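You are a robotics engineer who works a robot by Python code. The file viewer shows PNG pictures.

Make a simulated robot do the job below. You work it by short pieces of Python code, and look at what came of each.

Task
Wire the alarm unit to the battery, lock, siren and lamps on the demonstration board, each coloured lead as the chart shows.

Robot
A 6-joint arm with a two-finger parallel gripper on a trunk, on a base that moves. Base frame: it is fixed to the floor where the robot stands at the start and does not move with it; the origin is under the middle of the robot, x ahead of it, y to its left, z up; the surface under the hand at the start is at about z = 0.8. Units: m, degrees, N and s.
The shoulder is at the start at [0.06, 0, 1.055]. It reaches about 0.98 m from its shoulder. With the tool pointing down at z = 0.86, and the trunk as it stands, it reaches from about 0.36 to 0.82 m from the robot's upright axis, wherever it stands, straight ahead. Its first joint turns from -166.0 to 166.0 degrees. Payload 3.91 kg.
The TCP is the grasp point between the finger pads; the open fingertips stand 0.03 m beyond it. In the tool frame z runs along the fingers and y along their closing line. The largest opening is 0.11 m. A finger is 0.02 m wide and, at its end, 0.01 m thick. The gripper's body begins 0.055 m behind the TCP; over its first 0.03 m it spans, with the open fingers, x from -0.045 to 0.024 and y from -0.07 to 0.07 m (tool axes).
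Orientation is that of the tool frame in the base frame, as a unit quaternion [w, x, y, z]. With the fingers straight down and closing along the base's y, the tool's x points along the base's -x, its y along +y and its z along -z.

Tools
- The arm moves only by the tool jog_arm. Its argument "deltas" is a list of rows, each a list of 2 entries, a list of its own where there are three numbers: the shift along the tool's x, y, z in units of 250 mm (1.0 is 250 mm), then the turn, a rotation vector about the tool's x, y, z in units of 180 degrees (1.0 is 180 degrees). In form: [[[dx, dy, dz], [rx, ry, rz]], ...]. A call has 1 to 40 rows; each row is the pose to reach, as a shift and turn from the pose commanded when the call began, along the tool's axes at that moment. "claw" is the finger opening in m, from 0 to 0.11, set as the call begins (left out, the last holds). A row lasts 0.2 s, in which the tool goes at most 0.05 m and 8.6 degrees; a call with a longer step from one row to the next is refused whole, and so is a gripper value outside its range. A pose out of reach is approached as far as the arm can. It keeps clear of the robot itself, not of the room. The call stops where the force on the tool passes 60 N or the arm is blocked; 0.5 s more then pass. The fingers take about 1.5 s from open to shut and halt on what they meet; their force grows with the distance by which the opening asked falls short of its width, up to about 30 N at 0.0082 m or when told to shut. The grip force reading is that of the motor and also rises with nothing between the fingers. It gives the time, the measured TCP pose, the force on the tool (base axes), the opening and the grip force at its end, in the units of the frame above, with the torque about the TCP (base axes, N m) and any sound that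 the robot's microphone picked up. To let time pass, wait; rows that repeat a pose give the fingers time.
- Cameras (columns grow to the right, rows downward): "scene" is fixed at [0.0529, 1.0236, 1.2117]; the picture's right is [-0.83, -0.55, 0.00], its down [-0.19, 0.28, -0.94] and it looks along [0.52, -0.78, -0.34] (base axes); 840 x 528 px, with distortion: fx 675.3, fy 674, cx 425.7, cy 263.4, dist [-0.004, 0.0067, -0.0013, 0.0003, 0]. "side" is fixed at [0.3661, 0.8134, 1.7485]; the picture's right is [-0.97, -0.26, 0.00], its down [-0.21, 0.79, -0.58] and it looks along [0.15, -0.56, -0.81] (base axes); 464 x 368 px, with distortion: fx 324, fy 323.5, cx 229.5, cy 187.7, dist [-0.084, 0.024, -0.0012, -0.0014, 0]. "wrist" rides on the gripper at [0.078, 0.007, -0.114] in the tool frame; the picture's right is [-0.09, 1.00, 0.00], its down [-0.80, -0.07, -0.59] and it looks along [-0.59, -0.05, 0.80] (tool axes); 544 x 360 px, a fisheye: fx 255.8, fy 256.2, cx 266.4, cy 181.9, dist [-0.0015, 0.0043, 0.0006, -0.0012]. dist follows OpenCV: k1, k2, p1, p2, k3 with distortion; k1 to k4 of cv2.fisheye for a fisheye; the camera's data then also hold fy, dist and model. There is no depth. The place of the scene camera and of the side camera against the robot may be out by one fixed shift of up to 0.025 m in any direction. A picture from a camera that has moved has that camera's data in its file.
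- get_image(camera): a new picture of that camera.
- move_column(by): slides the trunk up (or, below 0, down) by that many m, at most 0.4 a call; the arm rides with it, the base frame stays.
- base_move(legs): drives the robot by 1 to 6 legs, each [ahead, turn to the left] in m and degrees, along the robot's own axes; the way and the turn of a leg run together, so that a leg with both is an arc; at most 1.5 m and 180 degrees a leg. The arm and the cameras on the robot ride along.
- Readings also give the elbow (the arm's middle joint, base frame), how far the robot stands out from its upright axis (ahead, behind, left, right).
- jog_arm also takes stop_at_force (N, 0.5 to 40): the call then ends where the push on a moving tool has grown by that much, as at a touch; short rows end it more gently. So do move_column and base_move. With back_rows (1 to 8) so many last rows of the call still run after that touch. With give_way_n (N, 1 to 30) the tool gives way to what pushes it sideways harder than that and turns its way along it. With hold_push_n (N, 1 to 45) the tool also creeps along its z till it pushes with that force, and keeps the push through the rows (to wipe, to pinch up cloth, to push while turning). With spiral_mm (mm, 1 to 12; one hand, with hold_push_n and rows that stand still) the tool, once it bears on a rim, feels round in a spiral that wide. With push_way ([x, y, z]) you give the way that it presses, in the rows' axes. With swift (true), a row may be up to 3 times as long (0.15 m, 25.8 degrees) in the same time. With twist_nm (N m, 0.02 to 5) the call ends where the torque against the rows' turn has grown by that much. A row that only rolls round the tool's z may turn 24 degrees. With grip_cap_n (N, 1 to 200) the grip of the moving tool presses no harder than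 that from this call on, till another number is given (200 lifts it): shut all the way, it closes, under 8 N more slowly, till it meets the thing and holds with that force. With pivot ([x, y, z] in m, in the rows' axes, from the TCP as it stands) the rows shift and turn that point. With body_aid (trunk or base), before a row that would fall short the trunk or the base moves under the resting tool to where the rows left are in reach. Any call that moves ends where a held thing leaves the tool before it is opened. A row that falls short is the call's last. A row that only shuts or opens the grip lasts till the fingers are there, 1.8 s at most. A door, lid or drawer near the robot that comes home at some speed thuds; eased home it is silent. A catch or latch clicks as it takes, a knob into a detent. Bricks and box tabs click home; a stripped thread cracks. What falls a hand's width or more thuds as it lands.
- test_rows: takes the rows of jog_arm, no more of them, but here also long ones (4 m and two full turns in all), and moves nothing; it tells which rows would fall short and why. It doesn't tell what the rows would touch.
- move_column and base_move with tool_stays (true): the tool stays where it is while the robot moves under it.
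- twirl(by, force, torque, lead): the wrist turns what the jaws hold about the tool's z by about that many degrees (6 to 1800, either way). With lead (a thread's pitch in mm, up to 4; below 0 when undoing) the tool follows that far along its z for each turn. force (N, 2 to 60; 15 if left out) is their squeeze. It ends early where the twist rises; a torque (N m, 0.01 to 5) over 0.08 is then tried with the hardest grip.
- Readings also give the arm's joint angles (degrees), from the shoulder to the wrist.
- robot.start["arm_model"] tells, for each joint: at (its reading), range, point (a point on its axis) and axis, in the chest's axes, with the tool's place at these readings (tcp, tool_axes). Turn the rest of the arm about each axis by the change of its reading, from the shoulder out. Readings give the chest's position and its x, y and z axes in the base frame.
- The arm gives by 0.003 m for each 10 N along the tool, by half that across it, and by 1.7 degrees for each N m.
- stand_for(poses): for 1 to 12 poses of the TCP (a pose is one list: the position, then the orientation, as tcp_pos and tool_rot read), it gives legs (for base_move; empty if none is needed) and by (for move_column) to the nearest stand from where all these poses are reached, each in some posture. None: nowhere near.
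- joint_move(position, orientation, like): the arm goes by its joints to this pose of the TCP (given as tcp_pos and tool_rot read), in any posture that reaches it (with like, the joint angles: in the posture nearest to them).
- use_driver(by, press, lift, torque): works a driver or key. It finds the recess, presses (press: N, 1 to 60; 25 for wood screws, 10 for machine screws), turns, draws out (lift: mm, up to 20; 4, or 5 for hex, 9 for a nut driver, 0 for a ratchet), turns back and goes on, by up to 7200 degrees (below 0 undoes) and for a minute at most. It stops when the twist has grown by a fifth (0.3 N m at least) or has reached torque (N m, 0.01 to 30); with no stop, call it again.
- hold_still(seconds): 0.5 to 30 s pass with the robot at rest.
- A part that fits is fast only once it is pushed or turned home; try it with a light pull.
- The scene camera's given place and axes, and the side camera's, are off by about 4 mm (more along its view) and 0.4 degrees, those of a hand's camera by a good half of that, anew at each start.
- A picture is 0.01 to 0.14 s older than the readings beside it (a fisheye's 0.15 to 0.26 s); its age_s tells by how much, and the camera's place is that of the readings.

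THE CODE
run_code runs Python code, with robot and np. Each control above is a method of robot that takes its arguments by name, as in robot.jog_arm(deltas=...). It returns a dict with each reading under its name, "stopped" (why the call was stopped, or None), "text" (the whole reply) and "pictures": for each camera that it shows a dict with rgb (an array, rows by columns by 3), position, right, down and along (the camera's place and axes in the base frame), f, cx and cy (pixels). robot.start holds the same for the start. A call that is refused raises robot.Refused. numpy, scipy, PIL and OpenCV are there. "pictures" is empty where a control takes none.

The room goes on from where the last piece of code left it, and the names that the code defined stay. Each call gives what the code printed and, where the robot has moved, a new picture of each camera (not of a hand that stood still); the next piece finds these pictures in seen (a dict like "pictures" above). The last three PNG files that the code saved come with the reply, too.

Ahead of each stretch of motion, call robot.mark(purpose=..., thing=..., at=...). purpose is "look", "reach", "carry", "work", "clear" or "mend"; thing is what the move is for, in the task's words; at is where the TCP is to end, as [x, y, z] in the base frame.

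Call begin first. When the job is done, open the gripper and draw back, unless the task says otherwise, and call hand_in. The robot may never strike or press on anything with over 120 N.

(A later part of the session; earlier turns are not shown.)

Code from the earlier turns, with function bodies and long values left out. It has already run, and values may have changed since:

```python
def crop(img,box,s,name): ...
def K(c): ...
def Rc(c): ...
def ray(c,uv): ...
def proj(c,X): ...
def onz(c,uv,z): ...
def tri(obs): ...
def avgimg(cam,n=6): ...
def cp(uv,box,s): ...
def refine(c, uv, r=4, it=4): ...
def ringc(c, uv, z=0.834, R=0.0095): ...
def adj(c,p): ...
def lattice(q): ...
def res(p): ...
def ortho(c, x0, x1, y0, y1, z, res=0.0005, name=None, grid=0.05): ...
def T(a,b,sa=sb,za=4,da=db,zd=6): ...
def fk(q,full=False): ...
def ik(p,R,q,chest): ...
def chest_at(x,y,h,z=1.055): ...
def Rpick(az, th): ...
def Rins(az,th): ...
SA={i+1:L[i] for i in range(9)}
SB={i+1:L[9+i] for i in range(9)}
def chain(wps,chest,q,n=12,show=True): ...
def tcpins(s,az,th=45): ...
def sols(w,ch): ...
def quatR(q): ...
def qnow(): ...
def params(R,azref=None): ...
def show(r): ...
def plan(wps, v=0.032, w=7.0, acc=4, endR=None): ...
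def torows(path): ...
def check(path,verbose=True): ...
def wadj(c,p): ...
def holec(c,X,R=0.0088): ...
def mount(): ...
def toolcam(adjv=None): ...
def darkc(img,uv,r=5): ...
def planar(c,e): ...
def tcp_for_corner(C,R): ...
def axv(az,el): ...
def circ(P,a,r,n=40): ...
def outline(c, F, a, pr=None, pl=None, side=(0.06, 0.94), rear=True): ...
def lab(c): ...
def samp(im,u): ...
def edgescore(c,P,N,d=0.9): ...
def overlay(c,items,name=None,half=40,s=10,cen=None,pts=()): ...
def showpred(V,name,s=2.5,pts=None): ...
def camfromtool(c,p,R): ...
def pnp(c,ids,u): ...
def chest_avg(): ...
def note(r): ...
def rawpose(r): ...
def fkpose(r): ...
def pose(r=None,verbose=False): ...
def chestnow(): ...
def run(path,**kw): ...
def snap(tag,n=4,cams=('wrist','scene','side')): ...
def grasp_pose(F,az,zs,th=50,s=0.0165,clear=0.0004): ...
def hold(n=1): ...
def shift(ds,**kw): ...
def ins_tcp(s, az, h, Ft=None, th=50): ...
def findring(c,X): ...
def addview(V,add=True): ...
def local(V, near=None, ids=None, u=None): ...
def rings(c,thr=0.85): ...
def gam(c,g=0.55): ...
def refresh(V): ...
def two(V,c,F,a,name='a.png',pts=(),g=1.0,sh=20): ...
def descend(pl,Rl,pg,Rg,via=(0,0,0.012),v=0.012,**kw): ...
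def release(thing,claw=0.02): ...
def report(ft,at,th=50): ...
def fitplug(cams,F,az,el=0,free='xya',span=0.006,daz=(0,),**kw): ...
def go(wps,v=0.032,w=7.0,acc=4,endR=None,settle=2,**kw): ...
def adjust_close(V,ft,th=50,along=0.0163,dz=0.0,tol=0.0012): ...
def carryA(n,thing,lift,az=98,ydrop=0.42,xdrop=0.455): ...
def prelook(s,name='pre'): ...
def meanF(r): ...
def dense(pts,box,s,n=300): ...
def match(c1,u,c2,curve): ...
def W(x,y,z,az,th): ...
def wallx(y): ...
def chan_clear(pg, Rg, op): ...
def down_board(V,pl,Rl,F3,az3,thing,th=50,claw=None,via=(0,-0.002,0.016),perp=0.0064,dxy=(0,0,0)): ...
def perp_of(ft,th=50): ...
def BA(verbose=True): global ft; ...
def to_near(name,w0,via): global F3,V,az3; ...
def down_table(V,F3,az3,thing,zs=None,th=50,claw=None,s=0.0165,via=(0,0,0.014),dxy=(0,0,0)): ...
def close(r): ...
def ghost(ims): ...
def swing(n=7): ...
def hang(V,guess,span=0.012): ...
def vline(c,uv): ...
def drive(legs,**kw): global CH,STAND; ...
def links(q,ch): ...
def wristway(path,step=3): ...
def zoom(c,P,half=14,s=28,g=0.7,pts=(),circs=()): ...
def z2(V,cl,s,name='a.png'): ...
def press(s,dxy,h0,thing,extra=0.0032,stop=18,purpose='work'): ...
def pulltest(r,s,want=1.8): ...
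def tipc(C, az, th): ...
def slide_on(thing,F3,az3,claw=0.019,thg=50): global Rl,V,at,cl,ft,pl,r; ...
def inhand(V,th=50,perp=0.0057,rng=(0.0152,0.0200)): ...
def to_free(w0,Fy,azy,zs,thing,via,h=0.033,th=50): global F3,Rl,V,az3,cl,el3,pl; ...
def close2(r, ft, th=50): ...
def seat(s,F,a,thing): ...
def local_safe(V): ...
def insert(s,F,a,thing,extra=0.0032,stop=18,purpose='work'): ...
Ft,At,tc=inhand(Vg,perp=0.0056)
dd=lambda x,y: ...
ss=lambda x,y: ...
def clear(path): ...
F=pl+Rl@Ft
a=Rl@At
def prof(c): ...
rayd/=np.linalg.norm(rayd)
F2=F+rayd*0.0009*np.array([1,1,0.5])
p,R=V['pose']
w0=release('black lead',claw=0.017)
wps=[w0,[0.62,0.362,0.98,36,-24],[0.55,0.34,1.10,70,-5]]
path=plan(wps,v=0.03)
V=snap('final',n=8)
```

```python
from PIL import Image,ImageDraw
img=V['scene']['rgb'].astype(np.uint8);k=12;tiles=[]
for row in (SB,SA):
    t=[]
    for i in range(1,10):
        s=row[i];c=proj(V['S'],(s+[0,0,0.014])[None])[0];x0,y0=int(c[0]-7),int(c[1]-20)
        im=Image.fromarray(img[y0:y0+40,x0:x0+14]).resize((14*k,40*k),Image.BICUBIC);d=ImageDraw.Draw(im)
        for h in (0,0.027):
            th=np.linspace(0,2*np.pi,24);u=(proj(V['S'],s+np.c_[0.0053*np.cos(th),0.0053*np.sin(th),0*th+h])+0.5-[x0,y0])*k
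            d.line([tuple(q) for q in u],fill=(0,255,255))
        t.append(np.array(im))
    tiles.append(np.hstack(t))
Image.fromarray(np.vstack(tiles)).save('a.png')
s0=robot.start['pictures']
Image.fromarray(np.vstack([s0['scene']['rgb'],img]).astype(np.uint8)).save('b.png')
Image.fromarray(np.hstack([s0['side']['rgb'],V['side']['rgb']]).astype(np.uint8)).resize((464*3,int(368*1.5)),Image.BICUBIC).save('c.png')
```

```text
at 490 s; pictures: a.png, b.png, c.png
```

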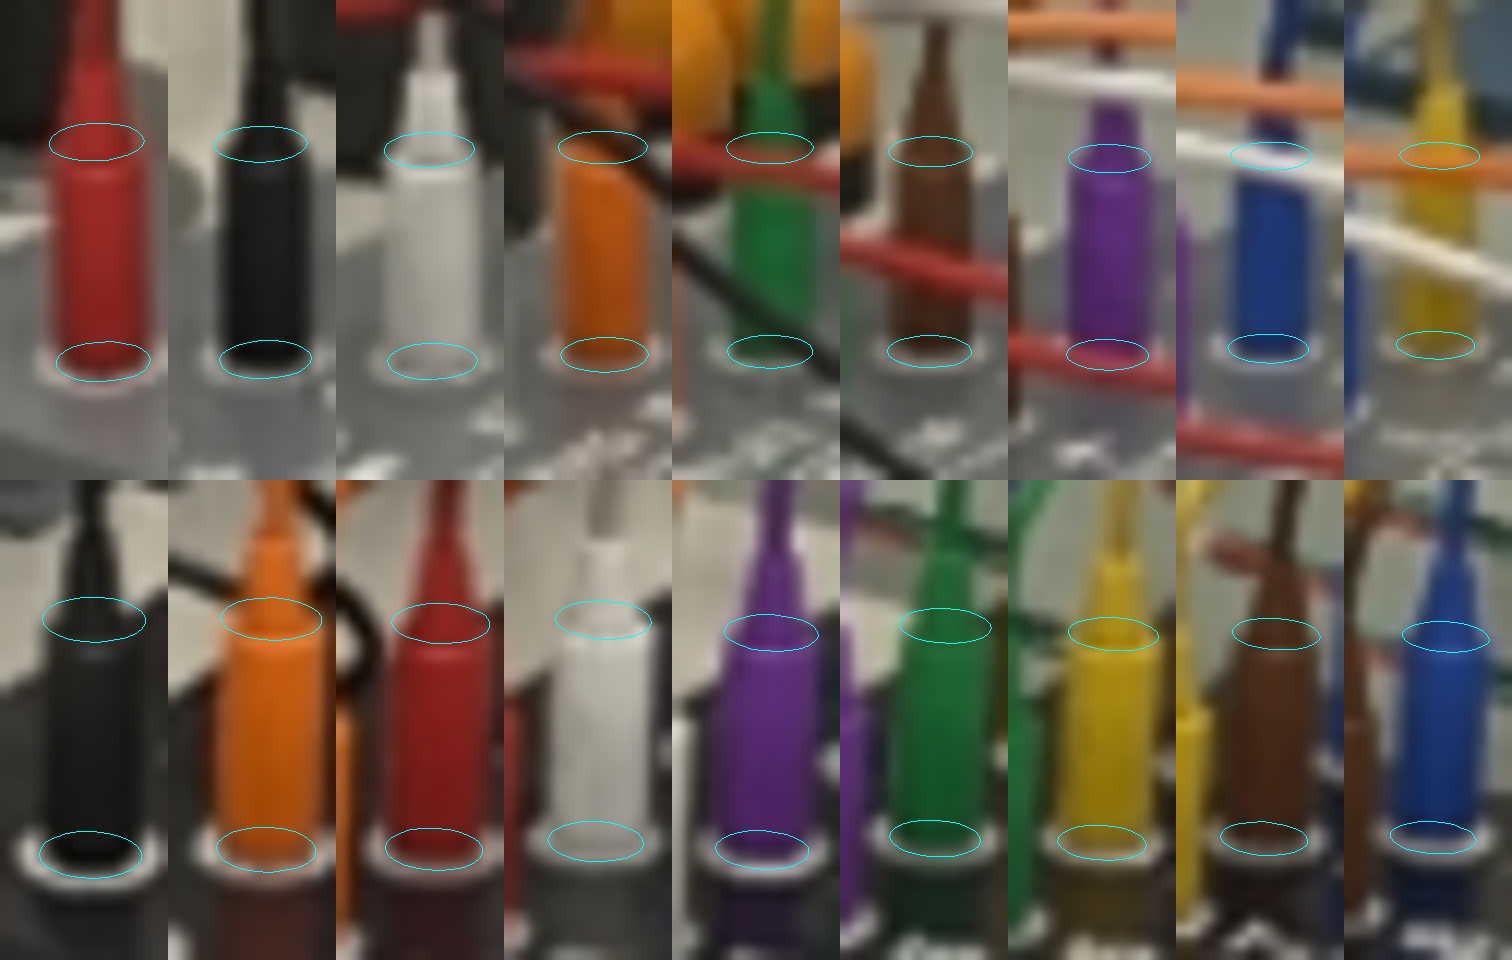

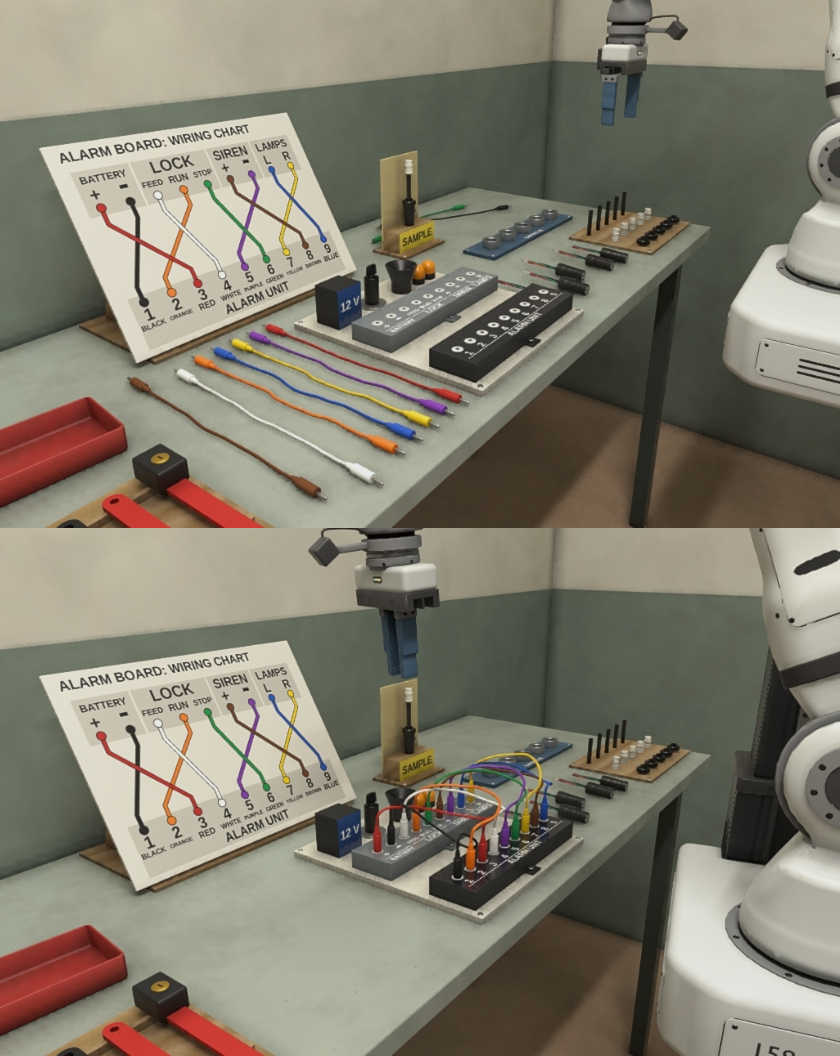

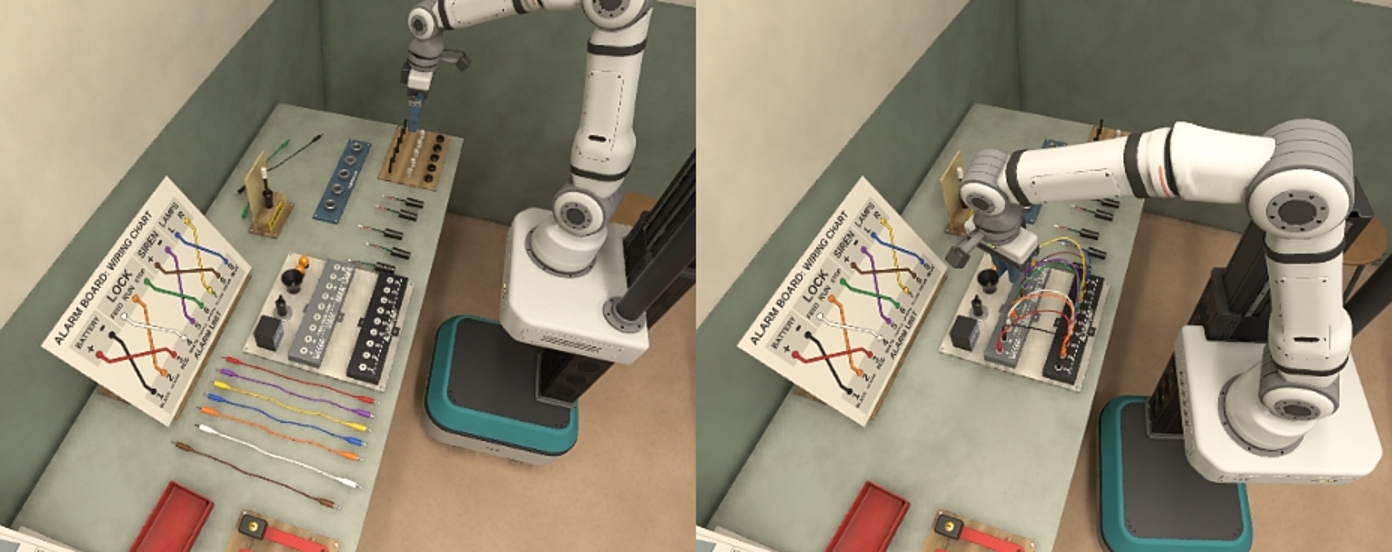

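Request:
hand_in()

```text
Handed in.
```

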